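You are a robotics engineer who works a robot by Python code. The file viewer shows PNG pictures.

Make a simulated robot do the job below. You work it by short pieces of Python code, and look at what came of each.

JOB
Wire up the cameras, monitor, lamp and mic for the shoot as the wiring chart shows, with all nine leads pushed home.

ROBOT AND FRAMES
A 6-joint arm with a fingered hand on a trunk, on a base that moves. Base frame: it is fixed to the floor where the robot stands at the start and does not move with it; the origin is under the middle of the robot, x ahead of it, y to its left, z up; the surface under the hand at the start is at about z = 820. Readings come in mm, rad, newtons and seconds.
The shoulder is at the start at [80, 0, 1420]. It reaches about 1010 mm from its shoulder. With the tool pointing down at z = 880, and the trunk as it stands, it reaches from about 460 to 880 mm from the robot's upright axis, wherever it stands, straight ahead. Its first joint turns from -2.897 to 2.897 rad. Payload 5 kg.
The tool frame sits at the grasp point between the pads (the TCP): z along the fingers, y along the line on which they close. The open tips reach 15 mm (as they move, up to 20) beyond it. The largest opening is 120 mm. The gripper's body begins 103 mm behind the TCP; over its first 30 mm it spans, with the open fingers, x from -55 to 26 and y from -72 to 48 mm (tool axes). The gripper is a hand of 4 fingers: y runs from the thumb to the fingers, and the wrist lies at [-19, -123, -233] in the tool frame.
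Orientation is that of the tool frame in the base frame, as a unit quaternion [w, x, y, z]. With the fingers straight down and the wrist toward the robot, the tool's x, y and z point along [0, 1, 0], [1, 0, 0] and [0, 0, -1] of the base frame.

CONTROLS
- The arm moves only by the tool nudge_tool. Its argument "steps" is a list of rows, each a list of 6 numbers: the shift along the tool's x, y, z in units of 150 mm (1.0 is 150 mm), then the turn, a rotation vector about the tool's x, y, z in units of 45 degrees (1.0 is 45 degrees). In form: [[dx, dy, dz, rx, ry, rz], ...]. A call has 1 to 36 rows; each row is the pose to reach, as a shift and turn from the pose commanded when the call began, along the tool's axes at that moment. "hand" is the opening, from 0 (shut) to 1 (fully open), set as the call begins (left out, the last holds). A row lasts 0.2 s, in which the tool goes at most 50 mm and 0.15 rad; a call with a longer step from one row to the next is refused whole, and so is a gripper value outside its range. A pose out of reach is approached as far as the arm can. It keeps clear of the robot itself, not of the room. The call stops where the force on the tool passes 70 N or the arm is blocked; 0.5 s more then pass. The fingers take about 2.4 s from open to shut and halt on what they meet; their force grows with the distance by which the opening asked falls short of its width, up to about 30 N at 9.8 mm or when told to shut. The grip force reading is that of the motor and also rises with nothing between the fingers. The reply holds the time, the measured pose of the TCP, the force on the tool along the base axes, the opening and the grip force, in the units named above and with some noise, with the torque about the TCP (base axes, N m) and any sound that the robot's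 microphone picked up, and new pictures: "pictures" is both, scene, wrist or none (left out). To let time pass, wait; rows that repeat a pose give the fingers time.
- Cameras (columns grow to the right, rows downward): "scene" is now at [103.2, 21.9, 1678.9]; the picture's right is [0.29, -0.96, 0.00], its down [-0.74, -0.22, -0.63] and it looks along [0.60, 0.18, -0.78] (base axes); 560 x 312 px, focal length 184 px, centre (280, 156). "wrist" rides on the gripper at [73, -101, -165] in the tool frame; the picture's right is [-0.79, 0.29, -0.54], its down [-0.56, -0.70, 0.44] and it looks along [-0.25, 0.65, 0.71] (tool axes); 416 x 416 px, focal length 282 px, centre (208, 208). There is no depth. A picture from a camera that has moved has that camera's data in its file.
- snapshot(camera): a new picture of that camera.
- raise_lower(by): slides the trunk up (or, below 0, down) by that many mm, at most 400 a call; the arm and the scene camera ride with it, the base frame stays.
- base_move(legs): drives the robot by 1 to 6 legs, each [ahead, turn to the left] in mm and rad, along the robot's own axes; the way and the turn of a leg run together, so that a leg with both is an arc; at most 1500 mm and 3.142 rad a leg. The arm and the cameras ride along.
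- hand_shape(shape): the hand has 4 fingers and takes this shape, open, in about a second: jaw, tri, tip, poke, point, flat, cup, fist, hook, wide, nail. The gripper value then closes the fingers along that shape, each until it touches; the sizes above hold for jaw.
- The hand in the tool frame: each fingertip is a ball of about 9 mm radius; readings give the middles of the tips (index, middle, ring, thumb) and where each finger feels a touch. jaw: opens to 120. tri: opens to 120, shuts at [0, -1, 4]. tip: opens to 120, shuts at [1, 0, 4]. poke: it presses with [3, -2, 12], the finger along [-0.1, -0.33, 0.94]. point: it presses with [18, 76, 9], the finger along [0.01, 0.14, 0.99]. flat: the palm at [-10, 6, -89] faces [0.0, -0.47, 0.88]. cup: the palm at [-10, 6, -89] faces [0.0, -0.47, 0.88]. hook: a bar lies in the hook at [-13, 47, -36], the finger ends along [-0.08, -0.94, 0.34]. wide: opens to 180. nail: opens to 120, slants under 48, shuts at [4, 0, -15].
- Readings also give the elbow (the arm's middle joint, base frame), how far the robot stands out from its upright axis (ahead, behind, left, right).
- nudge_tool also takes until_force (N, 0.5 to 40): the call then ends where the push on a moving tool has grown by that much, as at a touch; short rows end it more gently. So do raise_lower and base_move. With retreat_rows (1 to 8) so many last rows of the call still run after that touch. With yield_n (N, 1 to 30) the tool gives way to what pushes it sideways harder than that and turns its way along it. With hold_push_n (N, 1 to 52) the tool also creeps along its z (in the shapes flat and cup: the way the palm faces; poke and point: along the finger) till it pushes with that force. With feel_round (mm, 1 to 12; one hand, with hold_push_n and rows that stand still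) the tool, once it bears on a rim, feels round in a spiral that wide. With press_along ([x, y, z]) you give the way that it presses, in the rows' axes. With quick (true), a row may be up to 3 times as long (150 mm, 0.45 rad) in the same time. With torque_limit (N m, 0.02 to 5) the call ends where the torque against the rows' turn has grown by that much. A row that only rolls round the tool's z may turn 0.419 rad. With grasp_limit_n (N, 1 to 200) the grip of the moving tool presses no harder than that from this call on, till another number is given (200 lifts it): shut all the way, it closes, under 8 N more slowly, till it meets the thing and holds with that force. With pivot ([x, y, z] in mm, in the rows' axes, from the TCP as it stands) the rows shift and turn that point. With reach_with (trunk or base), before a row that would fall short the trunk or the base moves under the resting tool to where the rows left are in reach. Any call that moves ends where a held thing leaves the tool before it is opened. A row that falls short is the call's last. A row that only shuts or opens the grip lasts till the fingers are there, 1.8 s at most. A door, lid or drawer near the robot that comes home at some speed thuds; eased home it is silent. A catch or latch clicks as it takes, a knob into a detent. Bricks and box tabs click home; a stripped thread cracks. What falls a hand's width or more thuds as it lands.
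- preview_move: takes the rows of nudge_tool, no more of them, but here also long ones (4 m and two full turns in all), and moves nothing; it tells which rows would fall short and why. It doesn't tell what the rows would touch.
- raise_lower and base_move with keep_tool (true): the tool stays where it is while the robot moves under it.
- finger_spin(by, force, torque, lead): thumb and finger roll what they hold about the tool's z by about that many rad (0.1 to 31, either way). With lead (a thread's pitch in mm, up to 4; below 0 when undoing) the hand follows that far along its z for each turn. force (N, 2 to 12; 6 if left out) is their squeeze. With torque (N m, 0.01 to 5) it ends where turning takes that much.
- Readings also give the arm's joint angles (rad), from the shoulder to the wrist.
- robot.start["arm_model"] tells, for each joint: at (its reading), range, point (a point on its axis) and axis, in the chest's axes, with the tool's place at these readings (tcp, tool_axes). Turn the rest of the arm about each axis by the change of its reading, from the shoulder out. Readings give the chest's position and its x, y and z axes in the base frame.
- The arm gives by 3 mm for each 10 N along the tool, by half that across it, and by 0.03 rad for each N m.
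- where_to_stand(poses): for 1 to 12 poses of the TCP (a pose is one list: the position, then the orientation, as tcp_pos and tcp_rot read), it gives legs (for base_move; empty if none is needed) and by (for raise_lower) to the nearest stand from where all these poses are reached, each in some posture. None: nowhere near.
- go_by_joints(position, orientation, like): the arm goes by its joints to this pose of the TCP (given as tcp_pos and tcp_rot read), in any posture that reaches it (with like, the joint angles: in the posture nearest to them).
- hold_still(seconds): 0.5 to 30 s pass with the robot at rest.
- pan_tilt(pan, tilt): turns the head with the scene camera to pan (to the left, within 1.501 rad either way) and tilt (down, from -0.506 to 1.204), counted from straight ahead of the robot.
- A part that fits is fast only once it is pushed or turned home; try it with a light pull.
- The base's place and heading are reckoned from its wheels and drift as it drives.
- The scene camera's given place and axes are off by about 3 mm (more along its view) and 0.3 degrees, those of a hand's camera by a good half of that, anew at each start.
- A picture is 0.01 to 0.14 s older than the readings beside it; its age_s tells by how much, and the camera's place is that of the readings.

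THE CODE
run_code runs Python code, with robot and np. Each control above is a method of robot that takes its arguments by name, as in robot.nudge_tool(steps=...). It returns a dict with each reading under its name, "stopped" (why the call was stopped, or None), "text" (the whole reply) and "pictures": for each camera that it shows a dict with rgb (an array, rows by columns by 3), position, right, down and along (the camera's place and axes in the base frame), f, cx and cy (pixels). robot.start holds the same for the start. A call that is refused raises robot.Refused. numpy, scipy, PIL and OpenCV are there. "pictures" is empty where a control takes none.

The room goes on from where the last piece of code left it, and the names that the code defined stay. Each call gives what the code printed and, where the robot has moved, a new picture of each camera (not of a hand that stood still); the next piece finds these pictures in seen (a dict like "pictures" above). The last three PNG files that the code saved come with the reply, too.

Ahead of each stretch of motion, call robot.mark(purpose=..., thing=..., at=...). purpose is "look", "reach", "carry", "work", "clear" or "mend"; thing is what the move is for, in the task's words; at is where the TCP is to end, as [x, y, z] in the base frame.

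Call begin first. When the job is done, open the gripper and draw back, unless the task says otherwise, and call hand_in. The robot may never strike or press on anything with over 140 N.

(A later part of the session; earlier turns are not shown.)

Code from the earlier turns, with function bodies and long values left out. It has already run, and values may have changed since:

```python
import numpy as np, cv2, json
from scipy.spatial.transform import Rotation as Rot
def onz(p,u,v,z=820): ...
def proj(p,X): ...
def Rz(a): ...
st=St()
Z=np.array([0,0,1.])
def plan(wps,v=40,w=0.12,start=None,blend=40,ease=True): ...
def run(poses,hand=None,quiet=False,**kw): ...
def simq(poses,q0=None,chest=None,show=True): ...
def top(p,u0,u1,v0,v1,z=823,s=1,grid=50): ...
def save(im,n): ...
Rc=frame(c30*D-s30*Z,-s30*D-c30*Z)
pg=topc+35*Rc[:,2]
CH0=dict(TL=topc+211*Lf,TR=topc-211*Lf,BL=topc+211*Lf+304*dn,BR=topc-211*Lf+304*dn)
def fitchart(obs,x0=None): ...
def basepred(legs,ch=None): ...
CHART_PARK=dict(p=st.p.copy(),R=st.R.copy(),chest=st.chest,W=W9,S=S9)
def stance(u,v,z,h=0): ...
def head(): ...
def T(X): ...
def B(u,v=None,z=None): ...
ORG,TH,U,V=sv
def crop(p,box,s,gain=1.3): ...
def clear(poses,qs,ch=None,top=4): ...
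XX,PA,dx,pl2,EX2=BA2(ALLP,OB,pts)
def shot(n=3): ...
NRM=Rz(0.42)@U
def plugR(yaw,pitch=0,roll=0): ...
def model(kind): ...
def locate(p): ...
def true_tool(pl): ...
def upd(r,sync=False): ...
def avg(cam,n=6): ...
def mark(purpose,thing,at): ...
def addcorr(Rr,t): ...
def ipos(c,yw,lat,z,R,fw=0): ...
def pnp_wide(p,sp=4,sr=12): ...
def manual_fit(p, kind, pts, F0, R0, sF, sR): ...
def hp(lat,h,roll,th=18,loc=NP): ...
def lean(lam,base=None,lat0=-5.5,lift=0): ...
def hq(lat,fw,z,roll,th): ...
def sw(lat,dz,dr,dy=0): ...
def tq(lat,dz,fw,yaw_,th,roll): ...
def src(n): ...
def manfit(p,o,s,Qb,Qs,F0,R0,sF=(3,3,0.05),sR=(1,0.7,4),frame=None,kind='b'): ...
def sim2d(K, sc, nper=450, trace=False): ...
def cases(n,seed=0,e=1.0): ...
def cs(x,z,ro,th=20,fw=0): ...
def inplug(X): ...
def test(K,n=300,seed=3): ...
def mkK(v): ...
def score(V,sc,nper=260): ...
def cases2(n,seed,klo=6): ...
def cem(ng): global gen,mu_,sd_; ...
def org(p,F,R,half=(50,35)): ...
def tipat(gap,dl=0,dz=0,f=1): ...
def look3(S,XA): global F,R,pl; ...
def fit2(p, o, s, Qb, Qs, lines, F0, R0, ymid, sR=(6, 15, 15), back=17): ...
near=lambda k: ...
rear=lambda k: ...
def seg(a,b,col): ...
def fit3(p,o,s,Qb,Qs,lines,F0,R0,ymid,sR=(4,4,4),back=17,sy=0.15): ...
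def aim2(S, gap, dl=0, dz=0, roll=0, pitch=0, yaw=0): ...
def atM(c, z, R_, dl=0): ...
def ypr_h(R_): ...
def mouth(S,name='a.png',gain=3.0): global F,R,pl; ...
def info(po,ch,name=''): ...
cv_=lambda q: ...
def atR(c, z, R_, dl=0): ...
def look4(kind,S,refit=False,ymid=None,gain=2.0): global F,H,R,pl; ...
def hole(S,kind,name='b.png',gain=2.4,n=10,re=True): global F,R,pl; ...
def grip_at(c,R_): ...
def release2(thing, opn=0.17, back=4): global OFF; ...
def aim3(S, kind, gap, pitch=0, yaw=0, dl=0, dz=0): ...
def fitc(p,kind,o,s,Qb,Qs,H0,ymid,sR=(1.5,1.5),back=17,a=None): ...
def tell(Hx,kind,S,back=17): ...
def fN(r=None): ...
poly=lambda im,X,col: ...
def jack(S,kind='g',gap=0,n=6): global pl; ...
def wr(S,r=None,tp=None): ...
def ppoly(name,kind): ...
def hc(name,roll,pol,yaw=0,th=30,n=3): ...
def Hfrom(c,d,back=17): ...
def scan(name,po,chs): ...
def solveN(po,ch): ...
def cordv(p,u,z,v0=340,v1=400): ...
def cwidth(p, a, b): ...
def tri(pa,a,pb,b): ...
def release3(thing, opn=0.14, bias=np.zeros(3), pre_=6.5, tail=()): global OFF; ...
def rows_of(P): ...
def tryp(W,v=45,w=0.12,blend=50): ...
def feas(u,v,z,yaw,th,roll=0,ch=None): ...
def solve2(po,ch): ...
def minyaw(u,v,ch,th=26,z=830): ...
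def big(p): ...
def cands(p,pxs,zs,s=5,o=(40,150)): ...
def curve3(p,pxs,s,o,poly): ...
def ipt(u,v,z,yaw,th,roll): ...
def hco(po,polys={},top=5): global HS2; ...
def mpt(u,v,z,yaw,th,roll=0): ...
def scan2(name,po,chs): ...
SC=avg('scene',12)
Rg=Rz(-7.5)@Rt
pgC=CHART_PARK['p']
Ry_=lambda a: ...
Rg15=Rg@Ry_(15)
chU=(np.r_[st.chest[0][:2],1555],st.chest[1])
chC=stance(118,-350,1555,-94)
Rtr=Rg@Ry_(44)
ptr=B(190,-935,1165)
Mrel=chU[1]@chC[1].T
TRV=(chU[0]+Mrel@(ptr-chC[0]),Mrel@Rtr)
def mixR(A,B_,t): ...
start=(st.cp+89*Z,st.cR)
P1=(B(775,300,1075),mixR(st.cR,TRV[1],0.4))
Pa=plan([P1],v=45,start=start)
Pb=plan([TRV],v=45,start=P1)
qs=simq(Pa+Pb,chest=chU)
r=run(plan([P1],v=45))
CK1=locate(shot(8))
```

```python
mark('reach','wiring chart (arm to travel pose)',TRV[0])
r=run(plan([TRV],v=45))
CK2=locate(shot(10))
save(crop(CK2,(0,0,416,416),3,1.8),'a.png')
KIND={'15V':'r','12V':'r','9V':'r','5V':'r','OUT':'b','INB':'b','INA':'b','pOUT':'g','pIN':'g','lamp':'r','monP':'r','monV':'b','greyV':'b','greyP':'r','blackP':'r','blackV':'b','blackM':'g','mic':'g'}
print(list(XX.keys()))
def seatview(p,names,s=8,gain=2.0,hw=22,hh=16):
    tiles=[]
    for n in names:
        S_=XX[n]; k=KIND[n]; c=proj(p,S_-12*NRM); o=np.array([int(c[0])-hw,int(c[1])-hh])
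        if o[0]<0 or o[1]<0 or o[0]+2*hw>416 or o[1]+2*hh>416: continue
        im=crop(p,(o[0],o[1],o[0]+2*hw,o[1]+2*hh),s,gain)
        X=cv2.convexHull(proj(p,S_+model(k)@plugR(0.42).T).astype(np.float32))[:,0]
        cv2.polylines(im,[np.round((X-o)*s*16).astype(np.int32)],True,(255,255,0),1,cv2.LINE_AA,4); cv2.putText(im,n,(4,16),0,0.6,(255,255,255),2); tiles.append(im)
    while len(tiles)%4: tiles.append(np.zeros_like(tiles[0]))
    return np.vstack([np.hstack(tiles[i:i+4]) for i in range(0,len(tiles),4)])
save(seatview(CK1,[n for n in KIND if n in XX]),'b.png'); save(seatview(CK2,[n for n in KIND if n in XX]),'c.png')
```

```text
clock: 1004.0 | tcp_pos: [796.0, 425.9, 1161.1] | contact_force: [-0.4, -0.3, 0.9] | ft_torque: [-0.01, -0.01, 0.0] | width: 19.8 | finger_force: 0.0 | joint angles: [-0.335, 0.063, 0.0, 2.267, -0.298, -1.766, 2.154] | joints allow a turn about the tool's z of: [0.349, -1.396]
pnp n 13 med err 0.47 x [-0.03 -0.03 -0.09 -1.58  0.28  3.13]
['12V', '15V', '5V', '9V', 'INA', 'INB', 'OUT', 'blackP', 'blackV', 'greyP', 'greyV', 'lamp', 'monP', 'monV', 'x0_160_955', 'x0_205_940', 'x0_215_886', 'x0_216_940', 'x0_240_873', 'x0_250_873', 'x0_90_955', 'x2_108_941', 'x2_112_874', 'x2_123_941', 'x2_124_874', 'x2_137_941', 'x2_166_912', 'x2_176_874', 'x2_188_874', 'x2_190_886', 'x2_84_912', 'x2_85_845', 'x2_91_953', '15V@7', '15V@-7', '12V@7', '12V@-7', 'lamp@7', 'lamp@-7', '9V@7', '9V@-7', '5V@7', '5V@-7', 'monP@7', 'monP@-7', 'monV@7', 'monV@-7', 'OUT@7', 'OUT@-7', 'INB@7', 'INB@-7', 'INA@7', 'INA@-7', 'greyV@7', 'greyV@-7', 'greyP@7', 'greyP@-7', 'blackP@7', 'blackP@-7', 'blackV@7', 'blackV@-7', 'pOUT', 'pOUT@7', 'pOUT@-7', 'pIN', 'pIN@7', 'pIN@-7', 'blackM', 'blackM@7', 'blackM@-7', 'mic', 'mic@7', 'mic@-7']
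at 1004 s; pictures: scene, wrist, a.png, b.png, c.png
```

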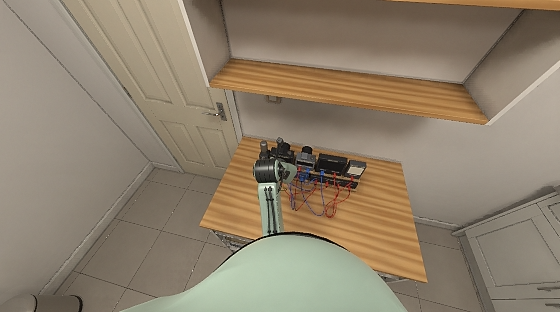

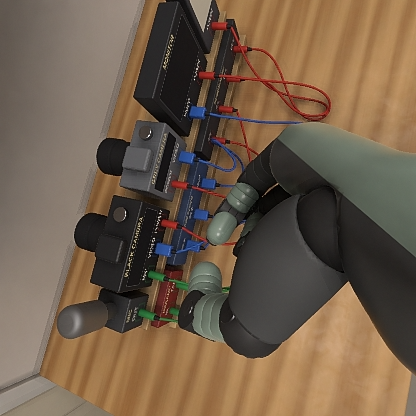

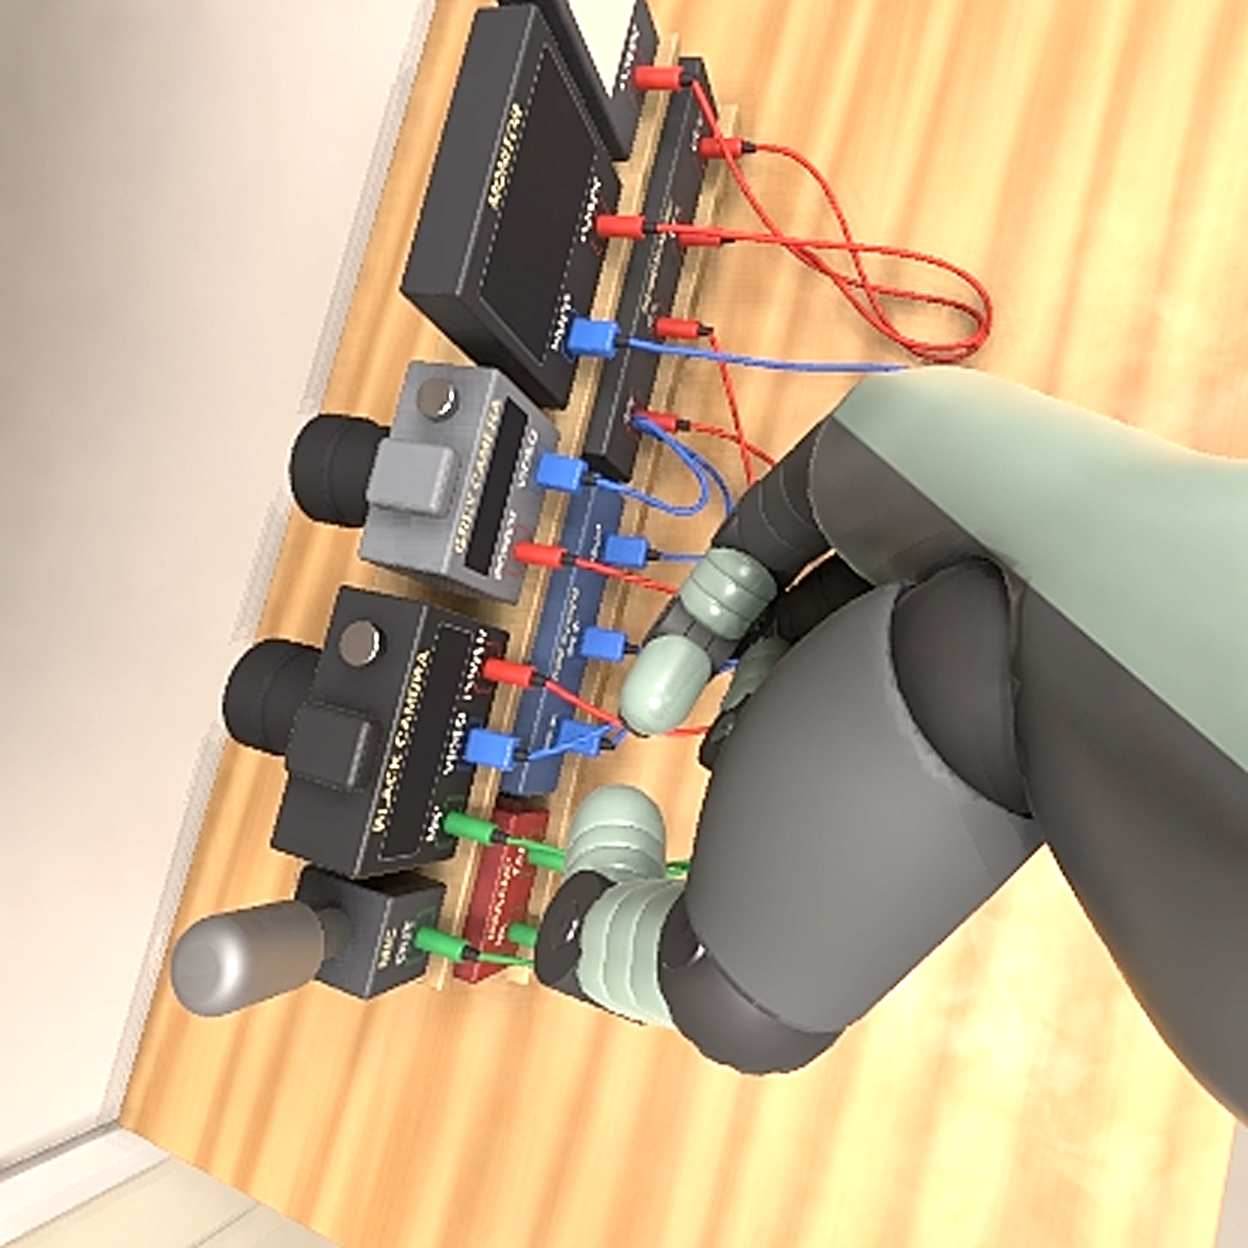

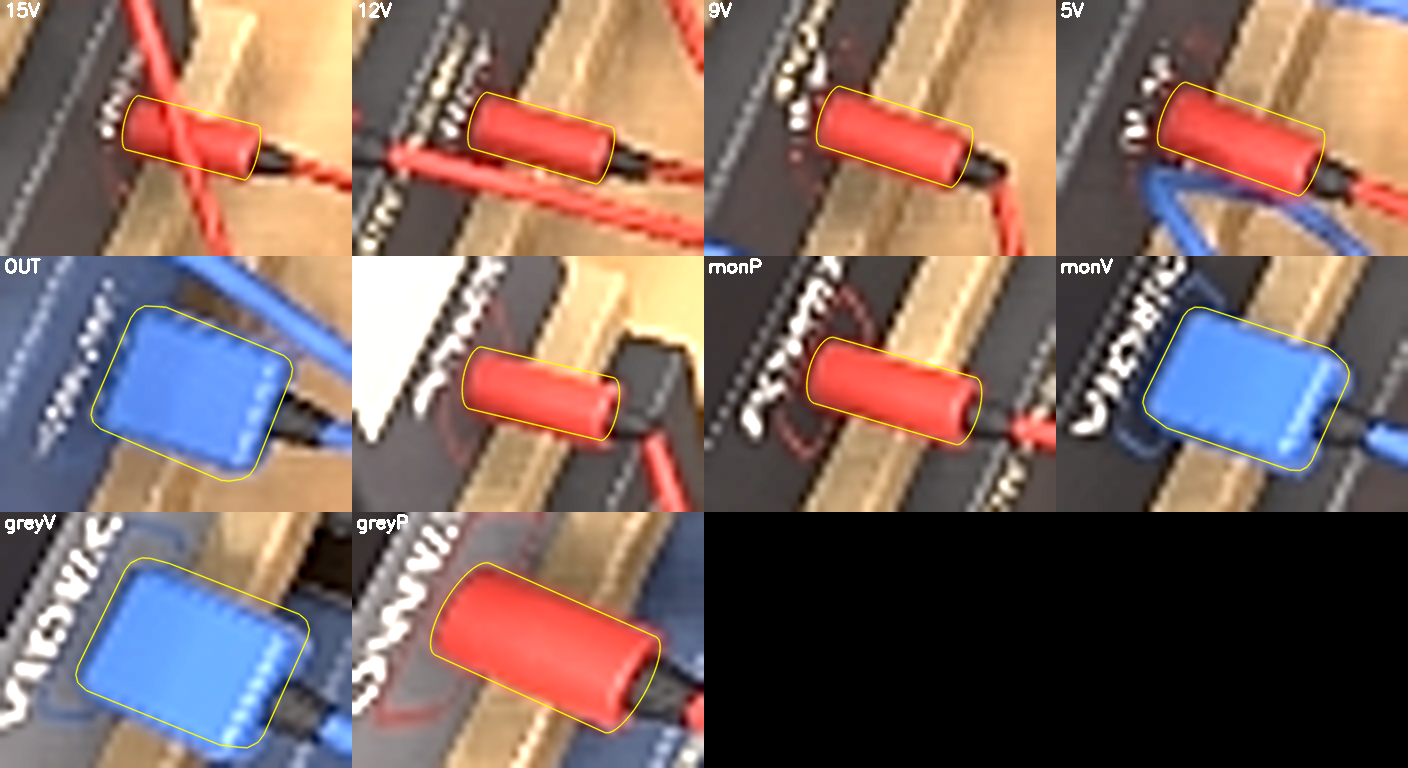

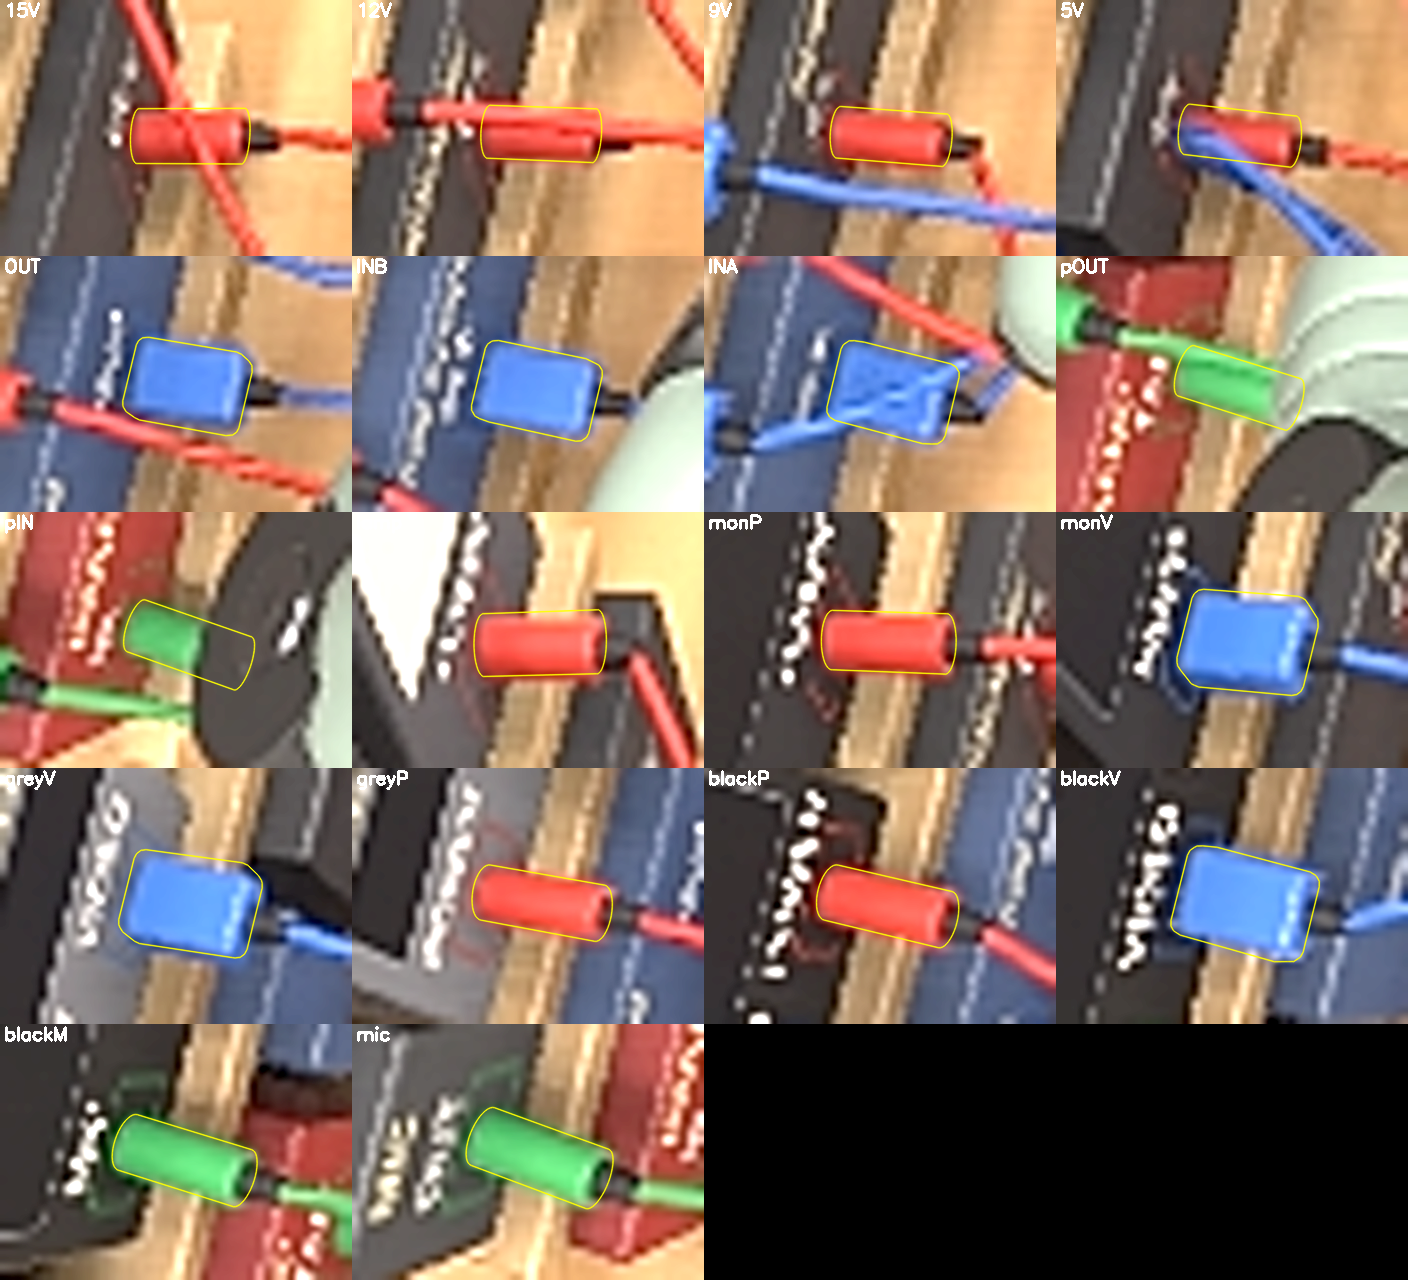

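```python
save(crop(CK2,(200,10,345,135),10,1.6),'a.png')
SCb=avg('scene',14)
save(np.vstack([top(SC,600,930,40,720,z=826,s=2),top(SCb,600,930,40,720,z=826,s=2)]),'b.png')
```

```text
at 1004 s; pictures: a.png, b.png
```

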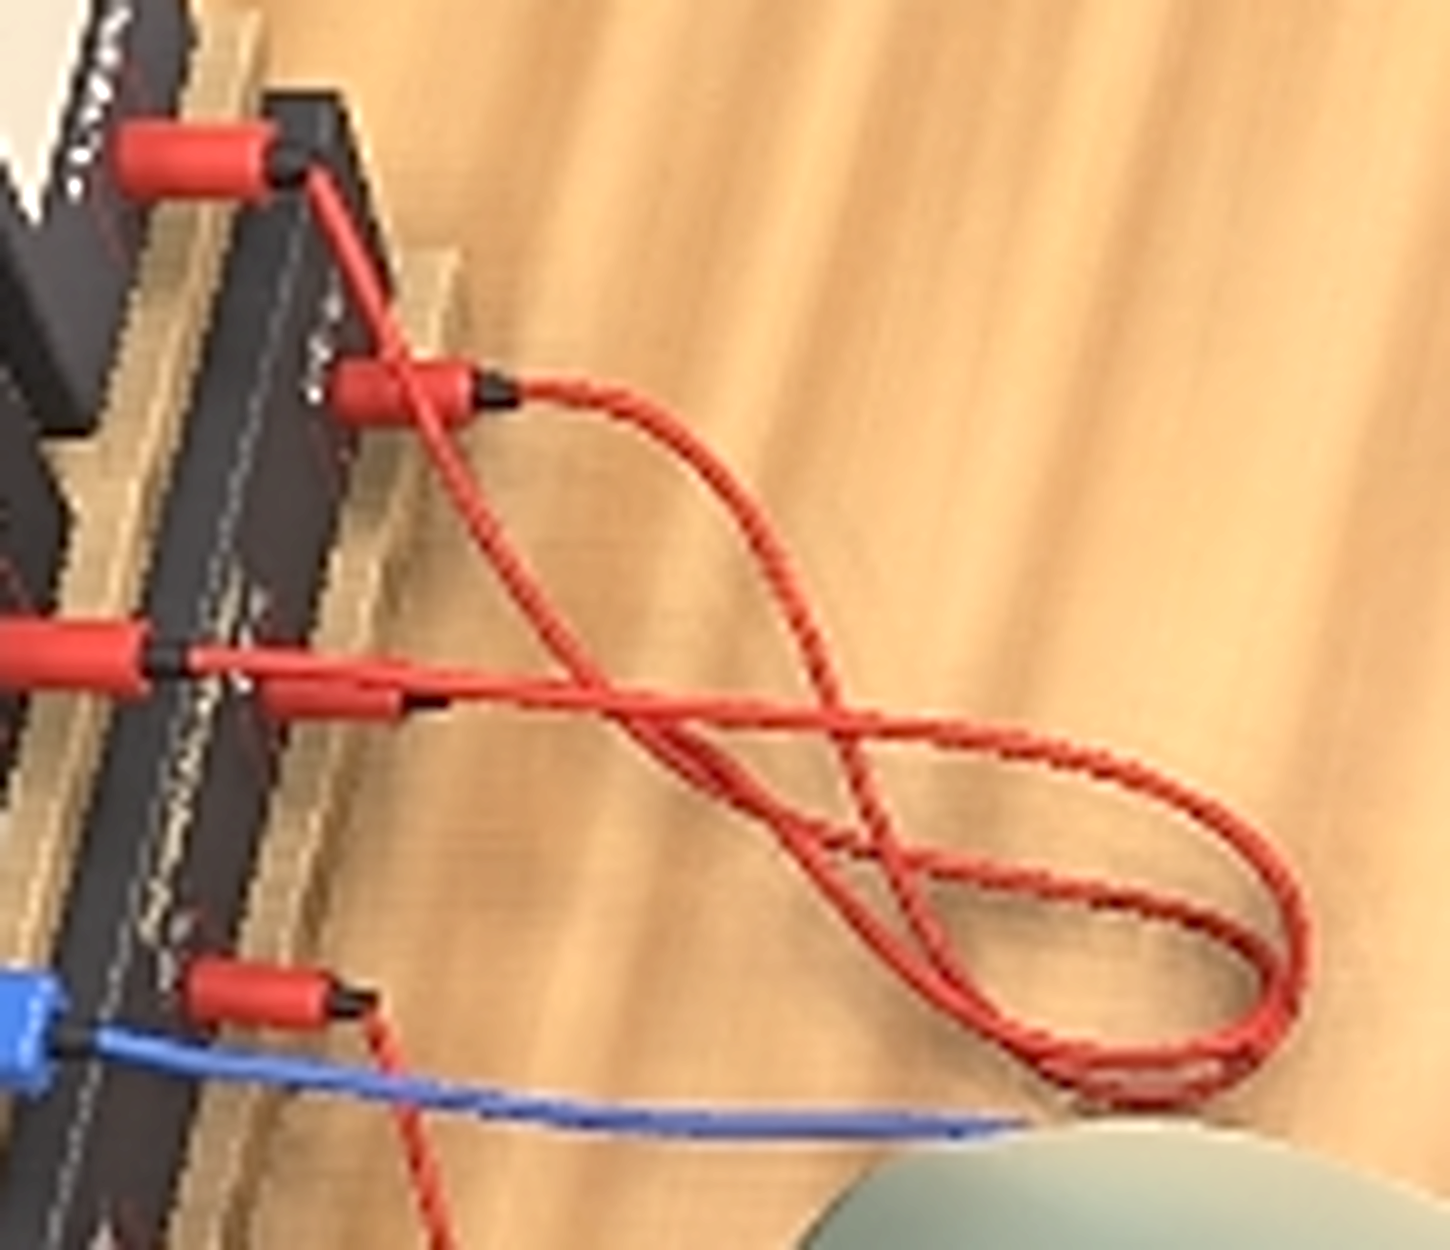

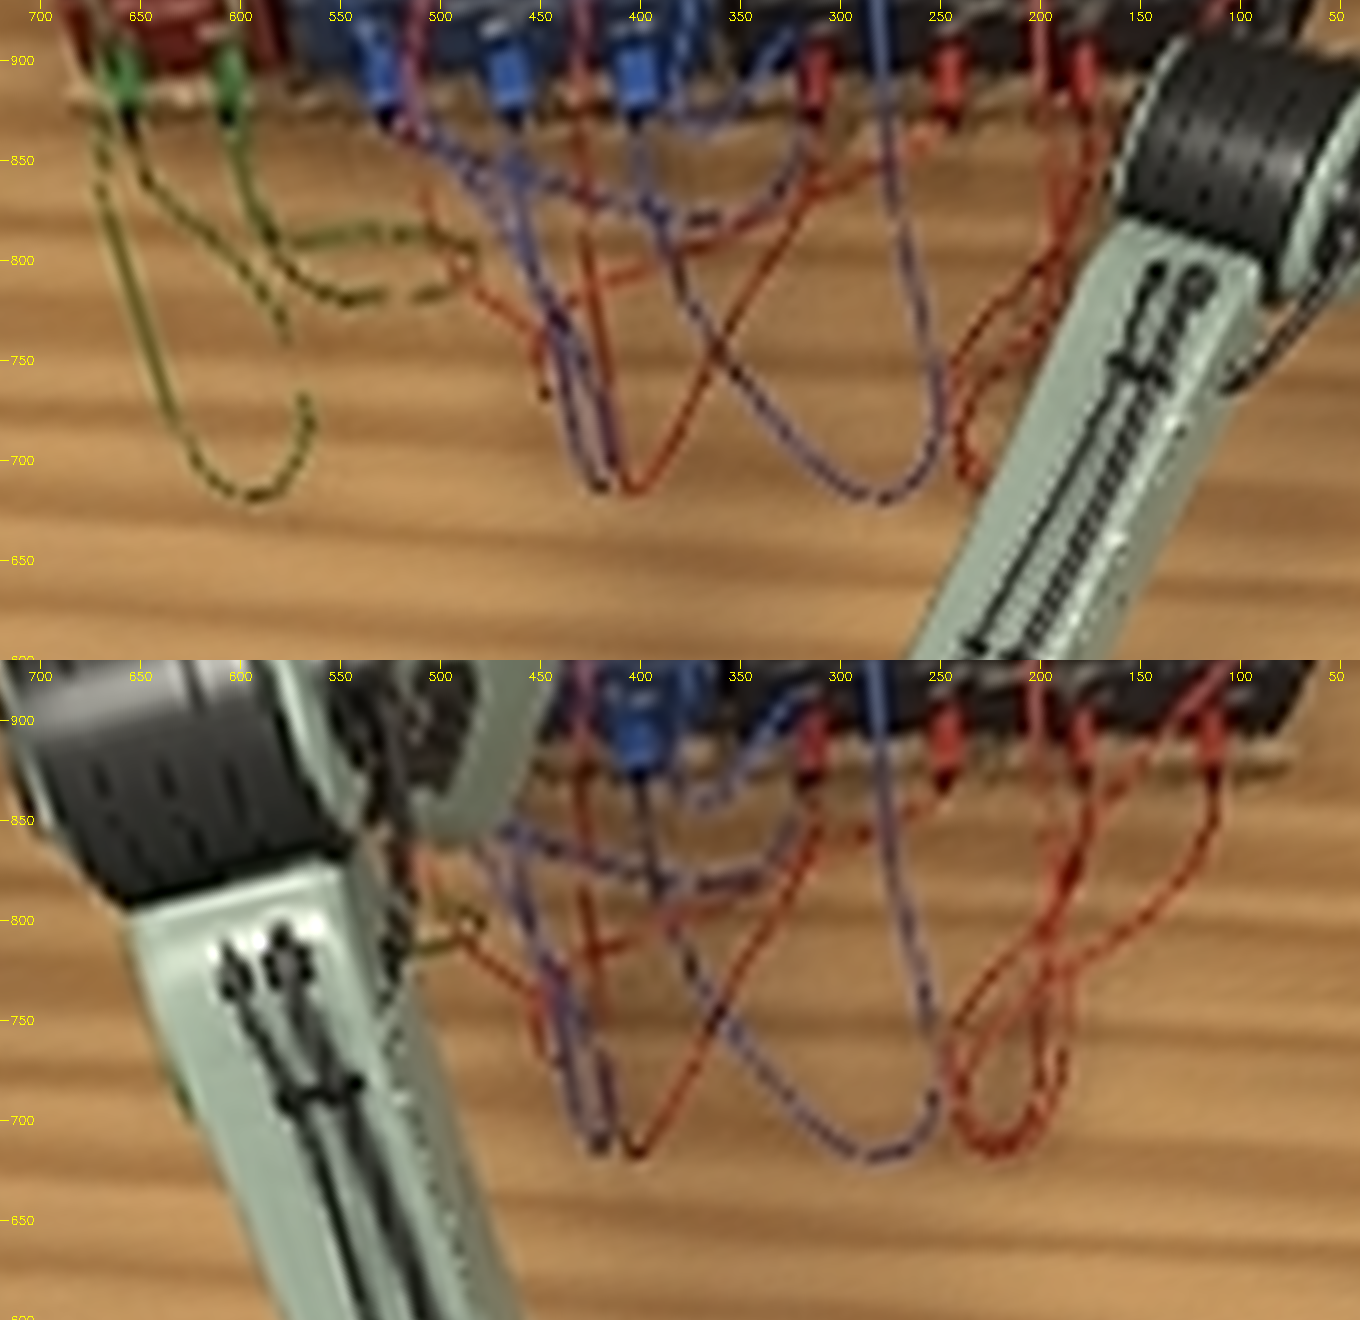

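```python
legs=[[0,np.radians(-95.3)],[735,0]]
chp,fp,Rr=basepred(legs); print(T(chp[0]),T(fp(st.p)))
SCtable=SCb
mark('reach','wiring chart on the counter',fp(st.p))
r=robot.hand_shape(shape='jaw'); upd(r)
r=robot.base_move(legs=[[float(a),float(b)] for a,b in legs]); upd(r,True); print(r['stopped'],T(st.chest[0]),head(),T(st.p),st.q)
SC=avg('scene',8); pw=shot(5)
save(crop(SC,(140,0,420,220),5,1.6),'a.png'); save(crop(pw,(0,0,416,416),2,1.6),'b.png')
```

```text
[ 119.73 -350.62 1554.4 ] [ 196.71 -934.45 1161.1 ]
None [ 119.44 -335.06 1553.8 ] -94.42589812627428 [ 189.81 -918.63 1162.1 ] [-0.33  0.07  0.    2.27 -0.29 -1.77  2.15]
at 1015 s; pictures: scene, wrist, a.png, b.png
```

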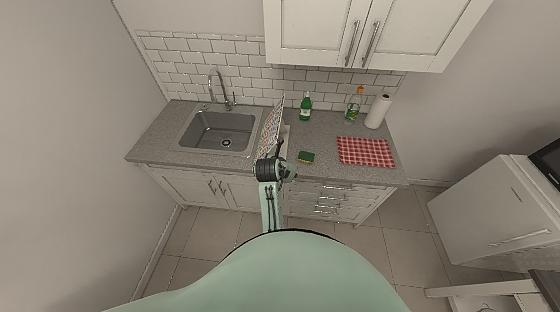

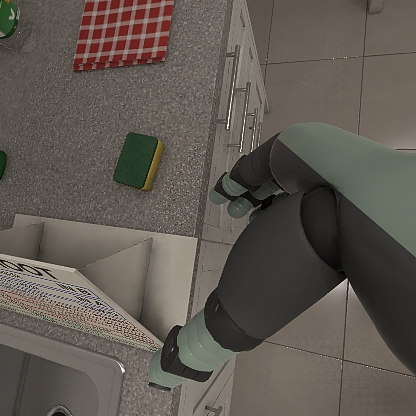

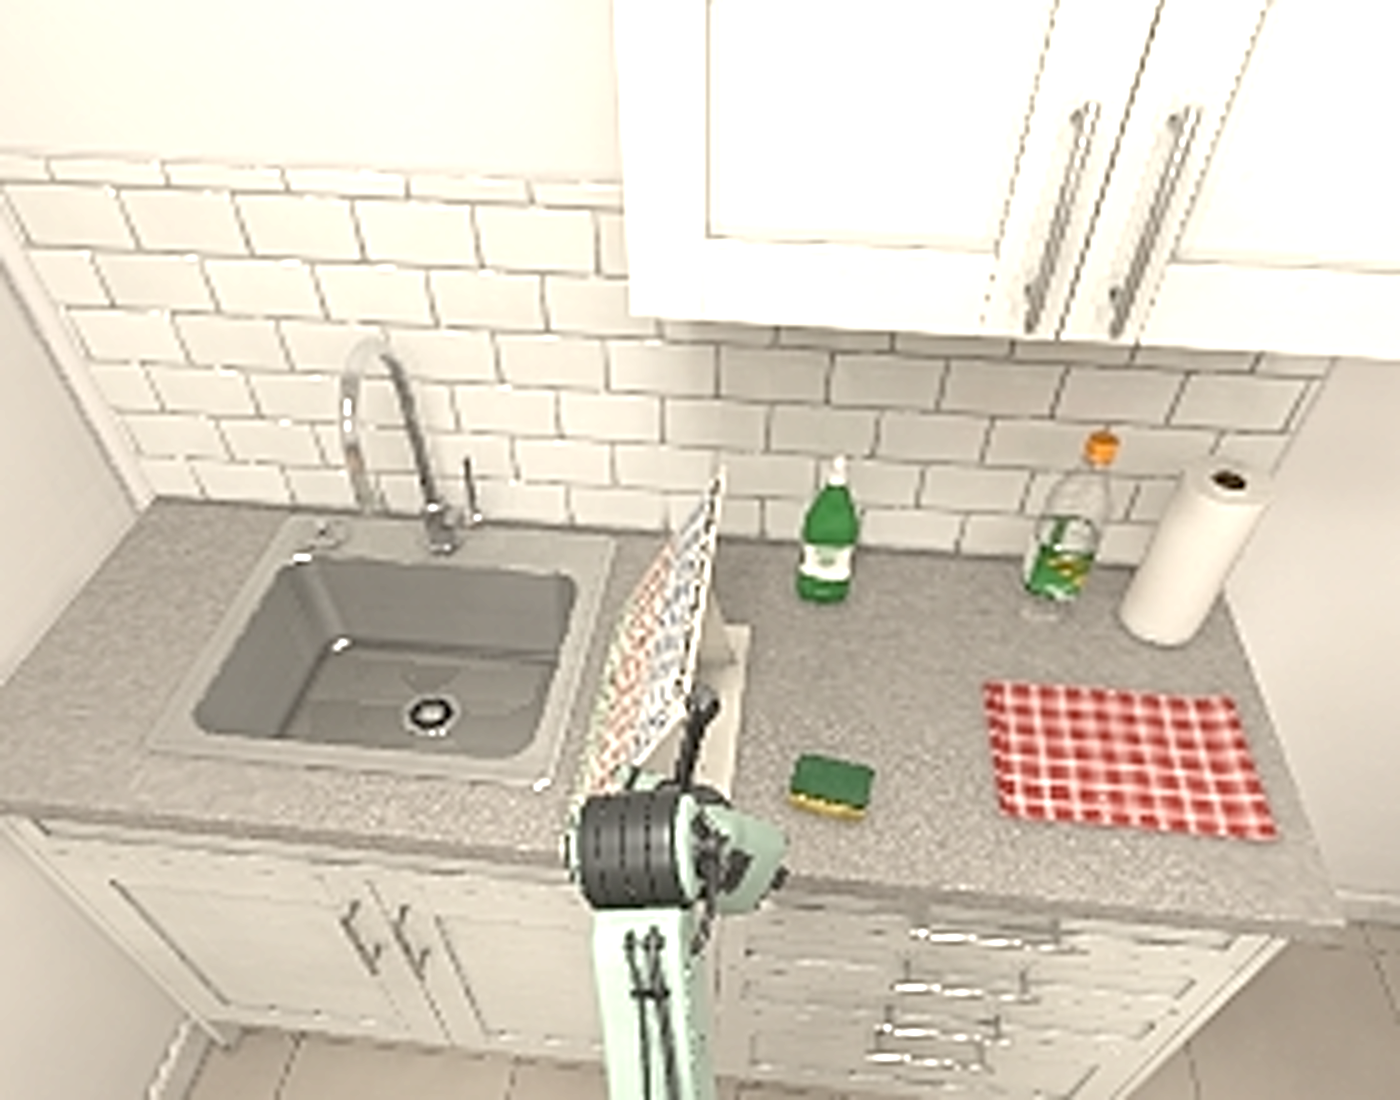

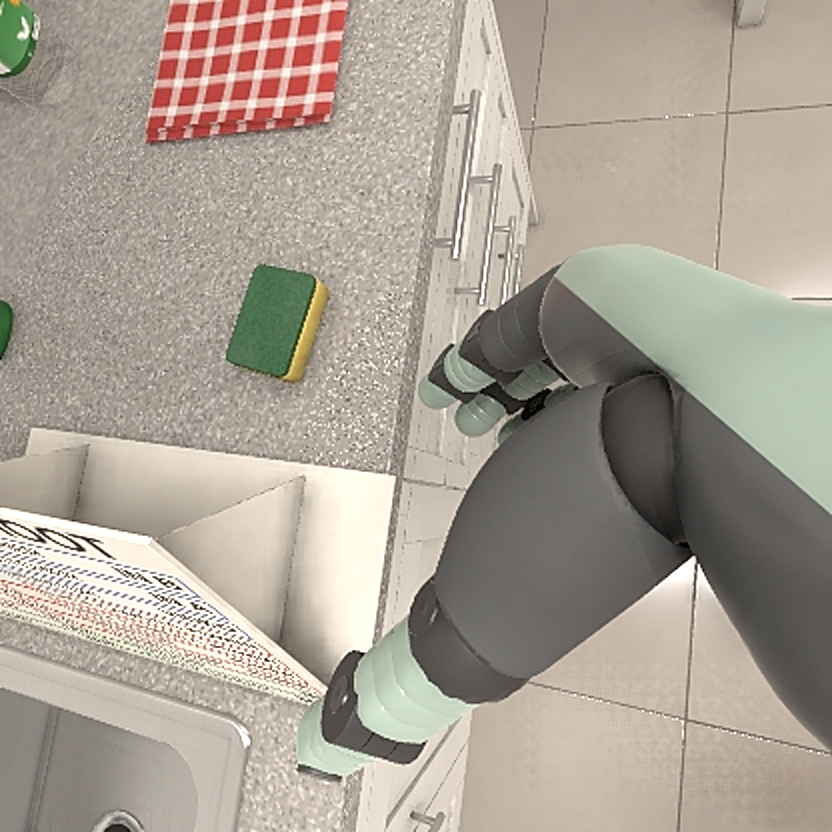

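```python
obs=[(pw,'TR',153/2,538/2),(pw,'RR',394/2,476/2),(pw,'RL',31/2,428/2),(SC,'TL',140+722/5,468/5),(SC,'TR',140+685/5,705/5),(SC,'RL',140+751/5,625/5)]
pc,Rch=fitchart(obs,np.r_[pgC,0,0,np.pi])
print(T(pc),Rot.from_matrix(Rch).as_euler('zyx',degrees=True))
CHW=lambda pc,Rch:{k:Rch@(v-pg)+pc for k,v in CH0.items()}
print({k:T(v).round(0).tolist() for k,v in CHW(pc,Rch).items()})
def drawchart(p,pc,Rch,box,s,gain=1.6):
    im=crop(p,box,s,gain); C=CHW(pc,Rch)
    for a,b in [('TL','TR'),('TR','BR'),('BR','BL'),('BL','TL'),('BL','RL'),('RL','RR'),('RR','BR')]:
        X=np.array([C[a]*(1-t)+C[b]*t for t in np.linspace(0,1,12)]); X=X[(X-p['position'])@p['along']>20]
        if len(X)>1: cv2.polylines(im,[np.round((proj(p,X)-box[:2])*s*16).astype(np.int32)],False,(0,0,255),1,cv2.LINE_AA,4)
    return im
save(drawchart(SC,pc,Rch,(230,70,330,180),9),'a.png'); save(drawchart(pw,pc,Rch,(0,180,240,400),5),'b.png')
# cupboard's lower left corner, from this picture and the one at parking
for zz in (1400,1420,1440): print('cupboard corner',zz,T(onz(SC,140+632/5,315/5,zz)).round(0),T(onz(SC,140+1300/5,350/5,zz)).round(0))
```

```text
res [-0.3  0.2 -0.1 -0.3  0.2  0.5  1.1 -0.9  0.5  2.4  0.1  0.4]
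[  230.46 -1231.03  1138.87] [-177.15    1.14    0.05]
{'TL': [217.0, -1442.0, 1170.0], 'TR': [210.0, -1020.0, 1169.0], 'BL': [364.0, -1440.0, 903.0], 'BR': [357.0, -1018.0, 903.0], 'RL': [176.0, -1443.0, 907.0], 'RR': [169.0, -1021.0, 907.0]}
cupboard corner 1400 [  301. -1319.  1400.] [ -312. -1327.  1400.]
cupboard corner 1420 [  292. -1276.  1420.] [ -291. -1284.  1420.]
cupboard corner 1440 [  284. -1234.  1440.] [ -270. -1241.  1440.]
at 1015 s; pictures: a.png, b.png
```

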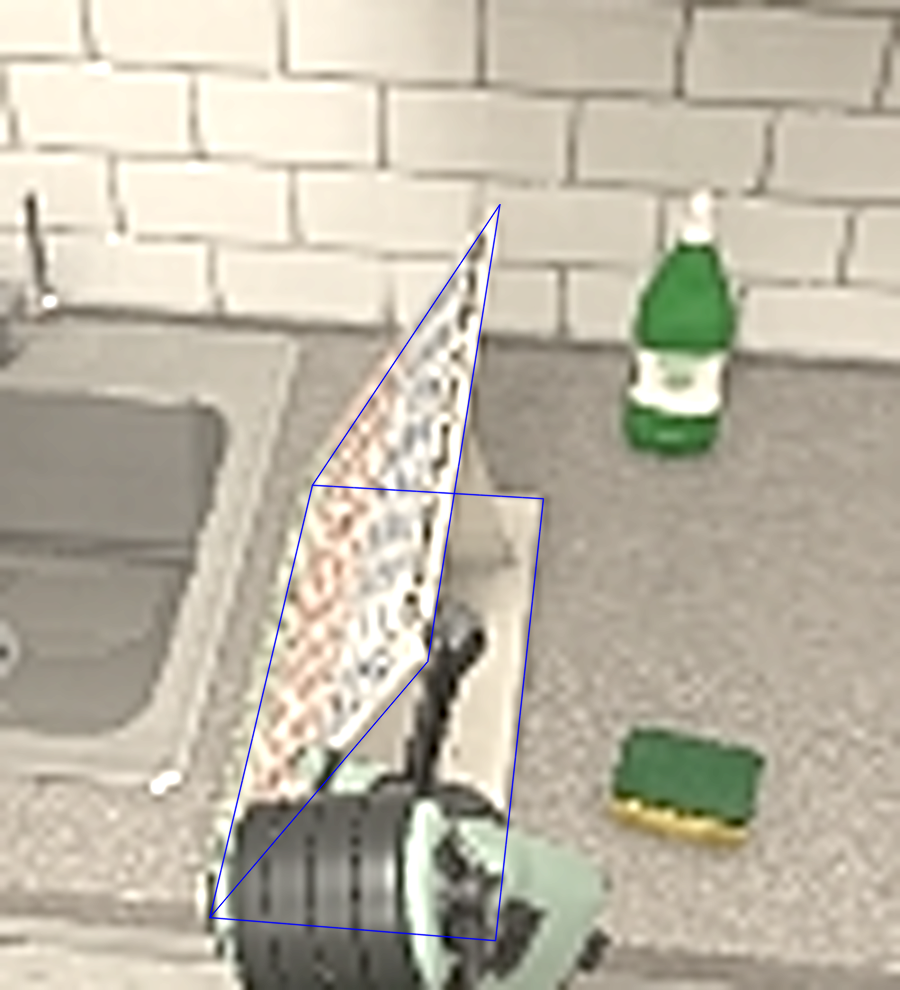

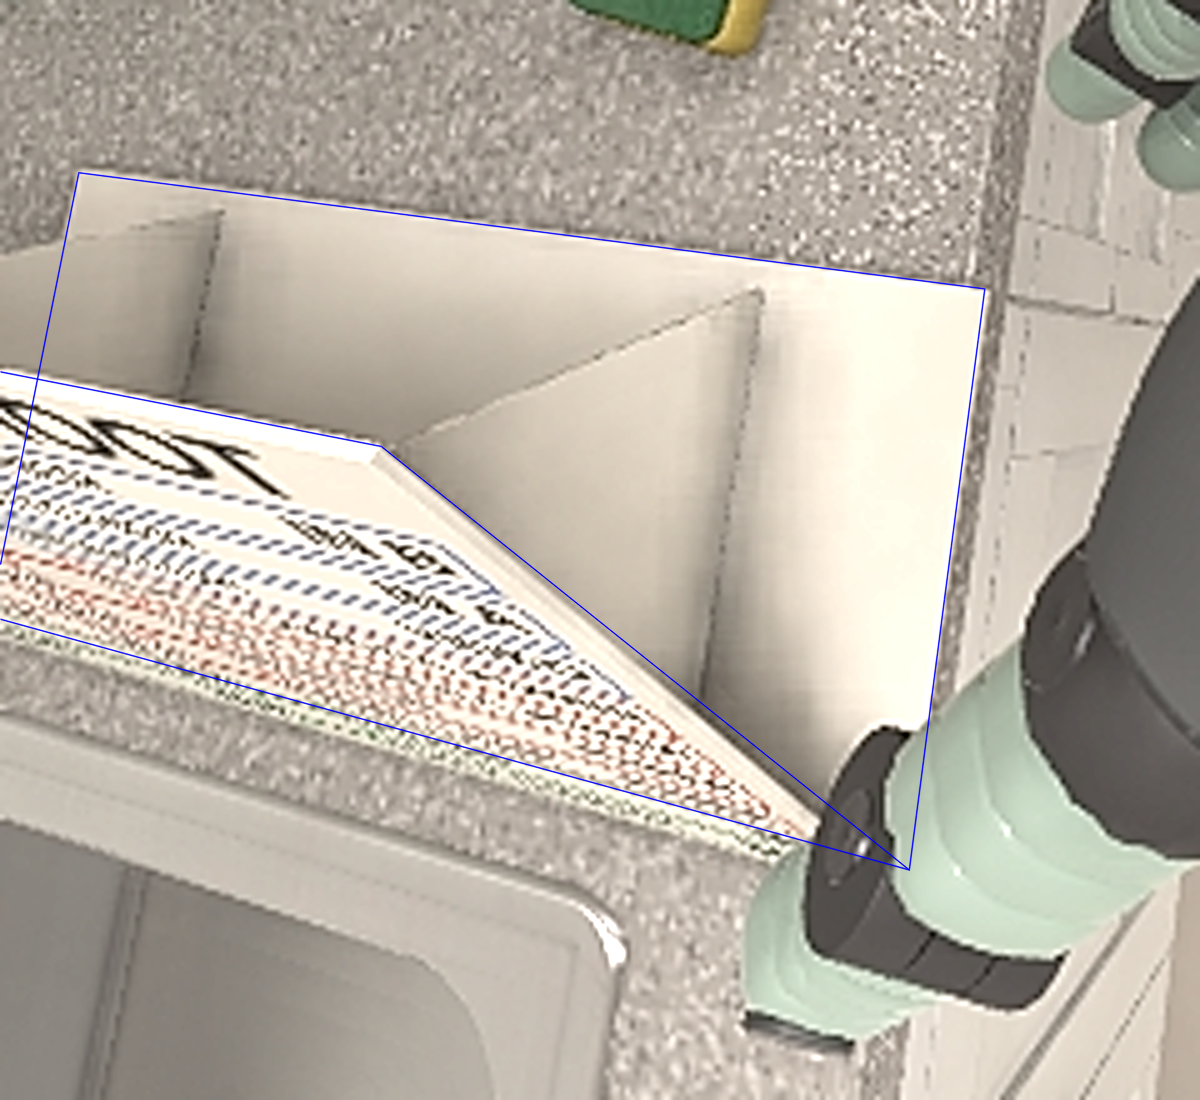

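```python
Rch0=Rz(182.85)
Rsq=Rch0@Rc
rel=Rot.from_matrix(Rsq.T@CHART_PARK['R']).as_rotvec(); print('parked hand vs square',np.degrees(rel).round(1))
# gusset
g0=onz(pw,762/5,180+290/5,907); print('gusset foot',T(g0).round(0))
def ray(p,u,v): d=p['along']+(u-p['cx'])/p['f']*p['right']+(v-p['cy'])/p['f']*p['down']; return d/np.linalg.norm(d)
d=ray(pw,400/5,180+445/5); n=Rch0@Rc[:,0]; g1=pw['position']+d*((g0-pw['position'])@n)/(d@n); print('gusset edge',T(g1).round(0))
Rgr=Rsq@Rot.from_rotvec([0,0,0.8*rel[2]]).as_matrix()
G=pc+0*Z
zt=Rsq[:,2]
W=[(G+215*V-62*zt,Rgr@Ry_(38)),(G+90*V-62*zt,Rgr@Ry_(26)),(G+12*V-35*zt,Rgr@Ry_(18)),(G,Rgr@Ry_(18))]
P=plan(W,v=40,w=0.1,blend=40); qs=simq(P); print(qs[:,5].min(),qs[:,3].min())
for p_,R_ in P:
    tipsW=[p_+R_@np.array(t) for t in ([8,45,4],[-36,45,0],[0,-45,2])]
    print(T(p_).round(0),'cam',T(p_+R_@np.array([73,-101,-165])).round(0),'wrist',T(p_+R_@np.array([-19,-123,-233])).round(0),'tips in chart',[(Rsq.T@(t-G)).round(0).tolist() for t in tipsW])
print(robot.preview_move(steps=rows_of(P))['text'][:300])
```

```text
parked hand vs square [ 6.6 -2.8 -6.6]
gusset foot [  181. -1104.   907.]
gusset edge [  228. -1103.  1070.]
n 10 worst 0.0 qend [-0.23, 1.11, 0.0, 0.5, -0.16, -1.32, 1.82] maxstep 0.37
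-1.797274605495387 0.500498626754606
[ 192. -937. 1168.] cam [ 176. -875. 1365.] wrist [ 199. -761. 1365.] tips in chart [[-285.0, 60.0, -41.0], [-320.0, 58.0, -14.0], [-294.0, -30.0, -44.0]]
[ 195. -974. 1179.] cam [ 185. -916. 1378.] wrist [ 201. -801. 1379.] tips in chart [[-247.0, 51.0, -51.0], [-283.0, 52.0, -25.0], [-259.0, -38.0, -51.0]]
[  198. -1011.  1188.] cam [ 191. -959. 1388.] wrist [ 202. -844. 1392.] tips in chart [[-208.0, 44.0, -58.0], [-245.0, 47.0, -34.0], [-222.0, -45.0, -56.0]]
[  199. -1050.  1192.] cam [  194. -1007.  1395.] wrist [ 201. -891. 1403.] tips in chart [[-169.0, 42.0, -62.0], [-207.0, 45.0, -40.0], [-185.0, -47.0, -59.0]]
[  199. -1089.  1193.] cam [  195. -1057.  1397.] wrist [ 197. -941. 1412.] tips in chart [[-130.0, 42.0, -62.0], [-169.0, 46.0, -42.0], [-146.0, -47.0, -59.0]]
[  200. -1127.  1191.] cam [  196. -1107.  1397.] wrist [ 195. -993. 1418.] tips in chart [[-91.0, 43.0, -60.0], [-132.0, 46.0, -43.0], [-107.0, -46.0, -58.0]]
[  204. -1165.  1185.] cam [  201. -1157.  1391.] wrist [  196. -1044.  1419.] tips in chart [[-53.0, 43.0, -52.0], [-95.0, 47.0, -38.0], [-69.0, -46.0, -51.0]]
[  212. -1201.  1171.] cam [  210. -1204.  1378.] wrist [  202. -1092.  1412.] tips in chart [[-17.0, 44.0, -36.0], [-60.0, 48.0, -25.0], [-34.0, -45.0, -36.0]]
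[  225. -1227.  1148.] cam [  224. -1236.  1355.] wrist [  214. -1126.  1392.] tips in chart [[9.0, 44.0, -10.0], [-34.0, 48.0, 0.0], [-7.0, -45.0, -9.0]]
[  230. -1231.  1139.] cam [  229. -1240.  1345.] wrist [  220. -1130.  1383.] tips in chart [[13.0, 44.0, 1.0], [-30.0, 48.0, 11.0], [-4.0, -45.0, 2.0]]
every row is in reach
fingertips at the last pose, as now bent (base frame): [[15.0, -1253.0, 1102.0], [19.0, -1233.0, 1094.0], [20.0, -1211.0, 1091.0], [136.0, -1245.0, 1170.0]]
at 1017 s; pictures: scene, wrist
```

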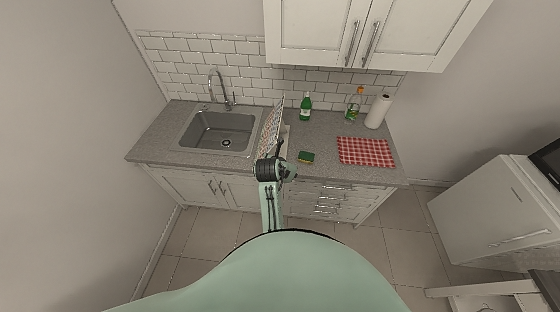

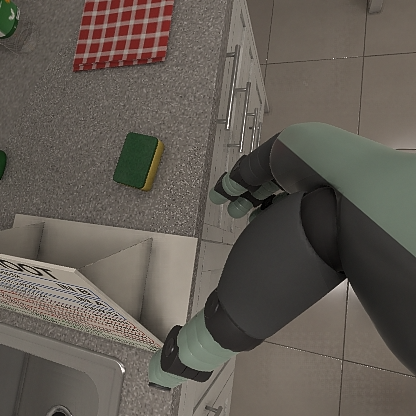

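```python
mark('reach','wiring chart on the counter',G)
r=run(plan(W,v=32,w=0.1,blend=40),hand=0.5)
print(r['fingertips'],r.get('touch'))
pw=shot(4); SC=avg('scene',5)
save(drawchart(pw,pc,Rch,(0,0,416,416),2.5),'a.png'); save(drawchart(SC,pc,Rch,(210,40,350,180),7),'b.png')
```

```text
clock: 1021.0 | tcp_pos: [72.8, -1244.5, 1138.4] | contact_force: [1.1, 0.4, -0.3] | ft_torque: [-0.01, 0.0, 0.02] | width: 59.3 | finger_force: 0.0 | joint angles: [-0.225, 1.126, 0.0, 0.466, -0.164, -1.309, 1.82] | joints allow a turn about the tool's z of: [0.0, -2.269]
[[6.6, 37.8, 4.6], [-13.4, 38.6, 4.7], [-35.2, 40.3, -0.2], [-0.6, -40.4, 3.6]] None
at 1021 s; pictures: scene, wrist, a.png, b.png
```

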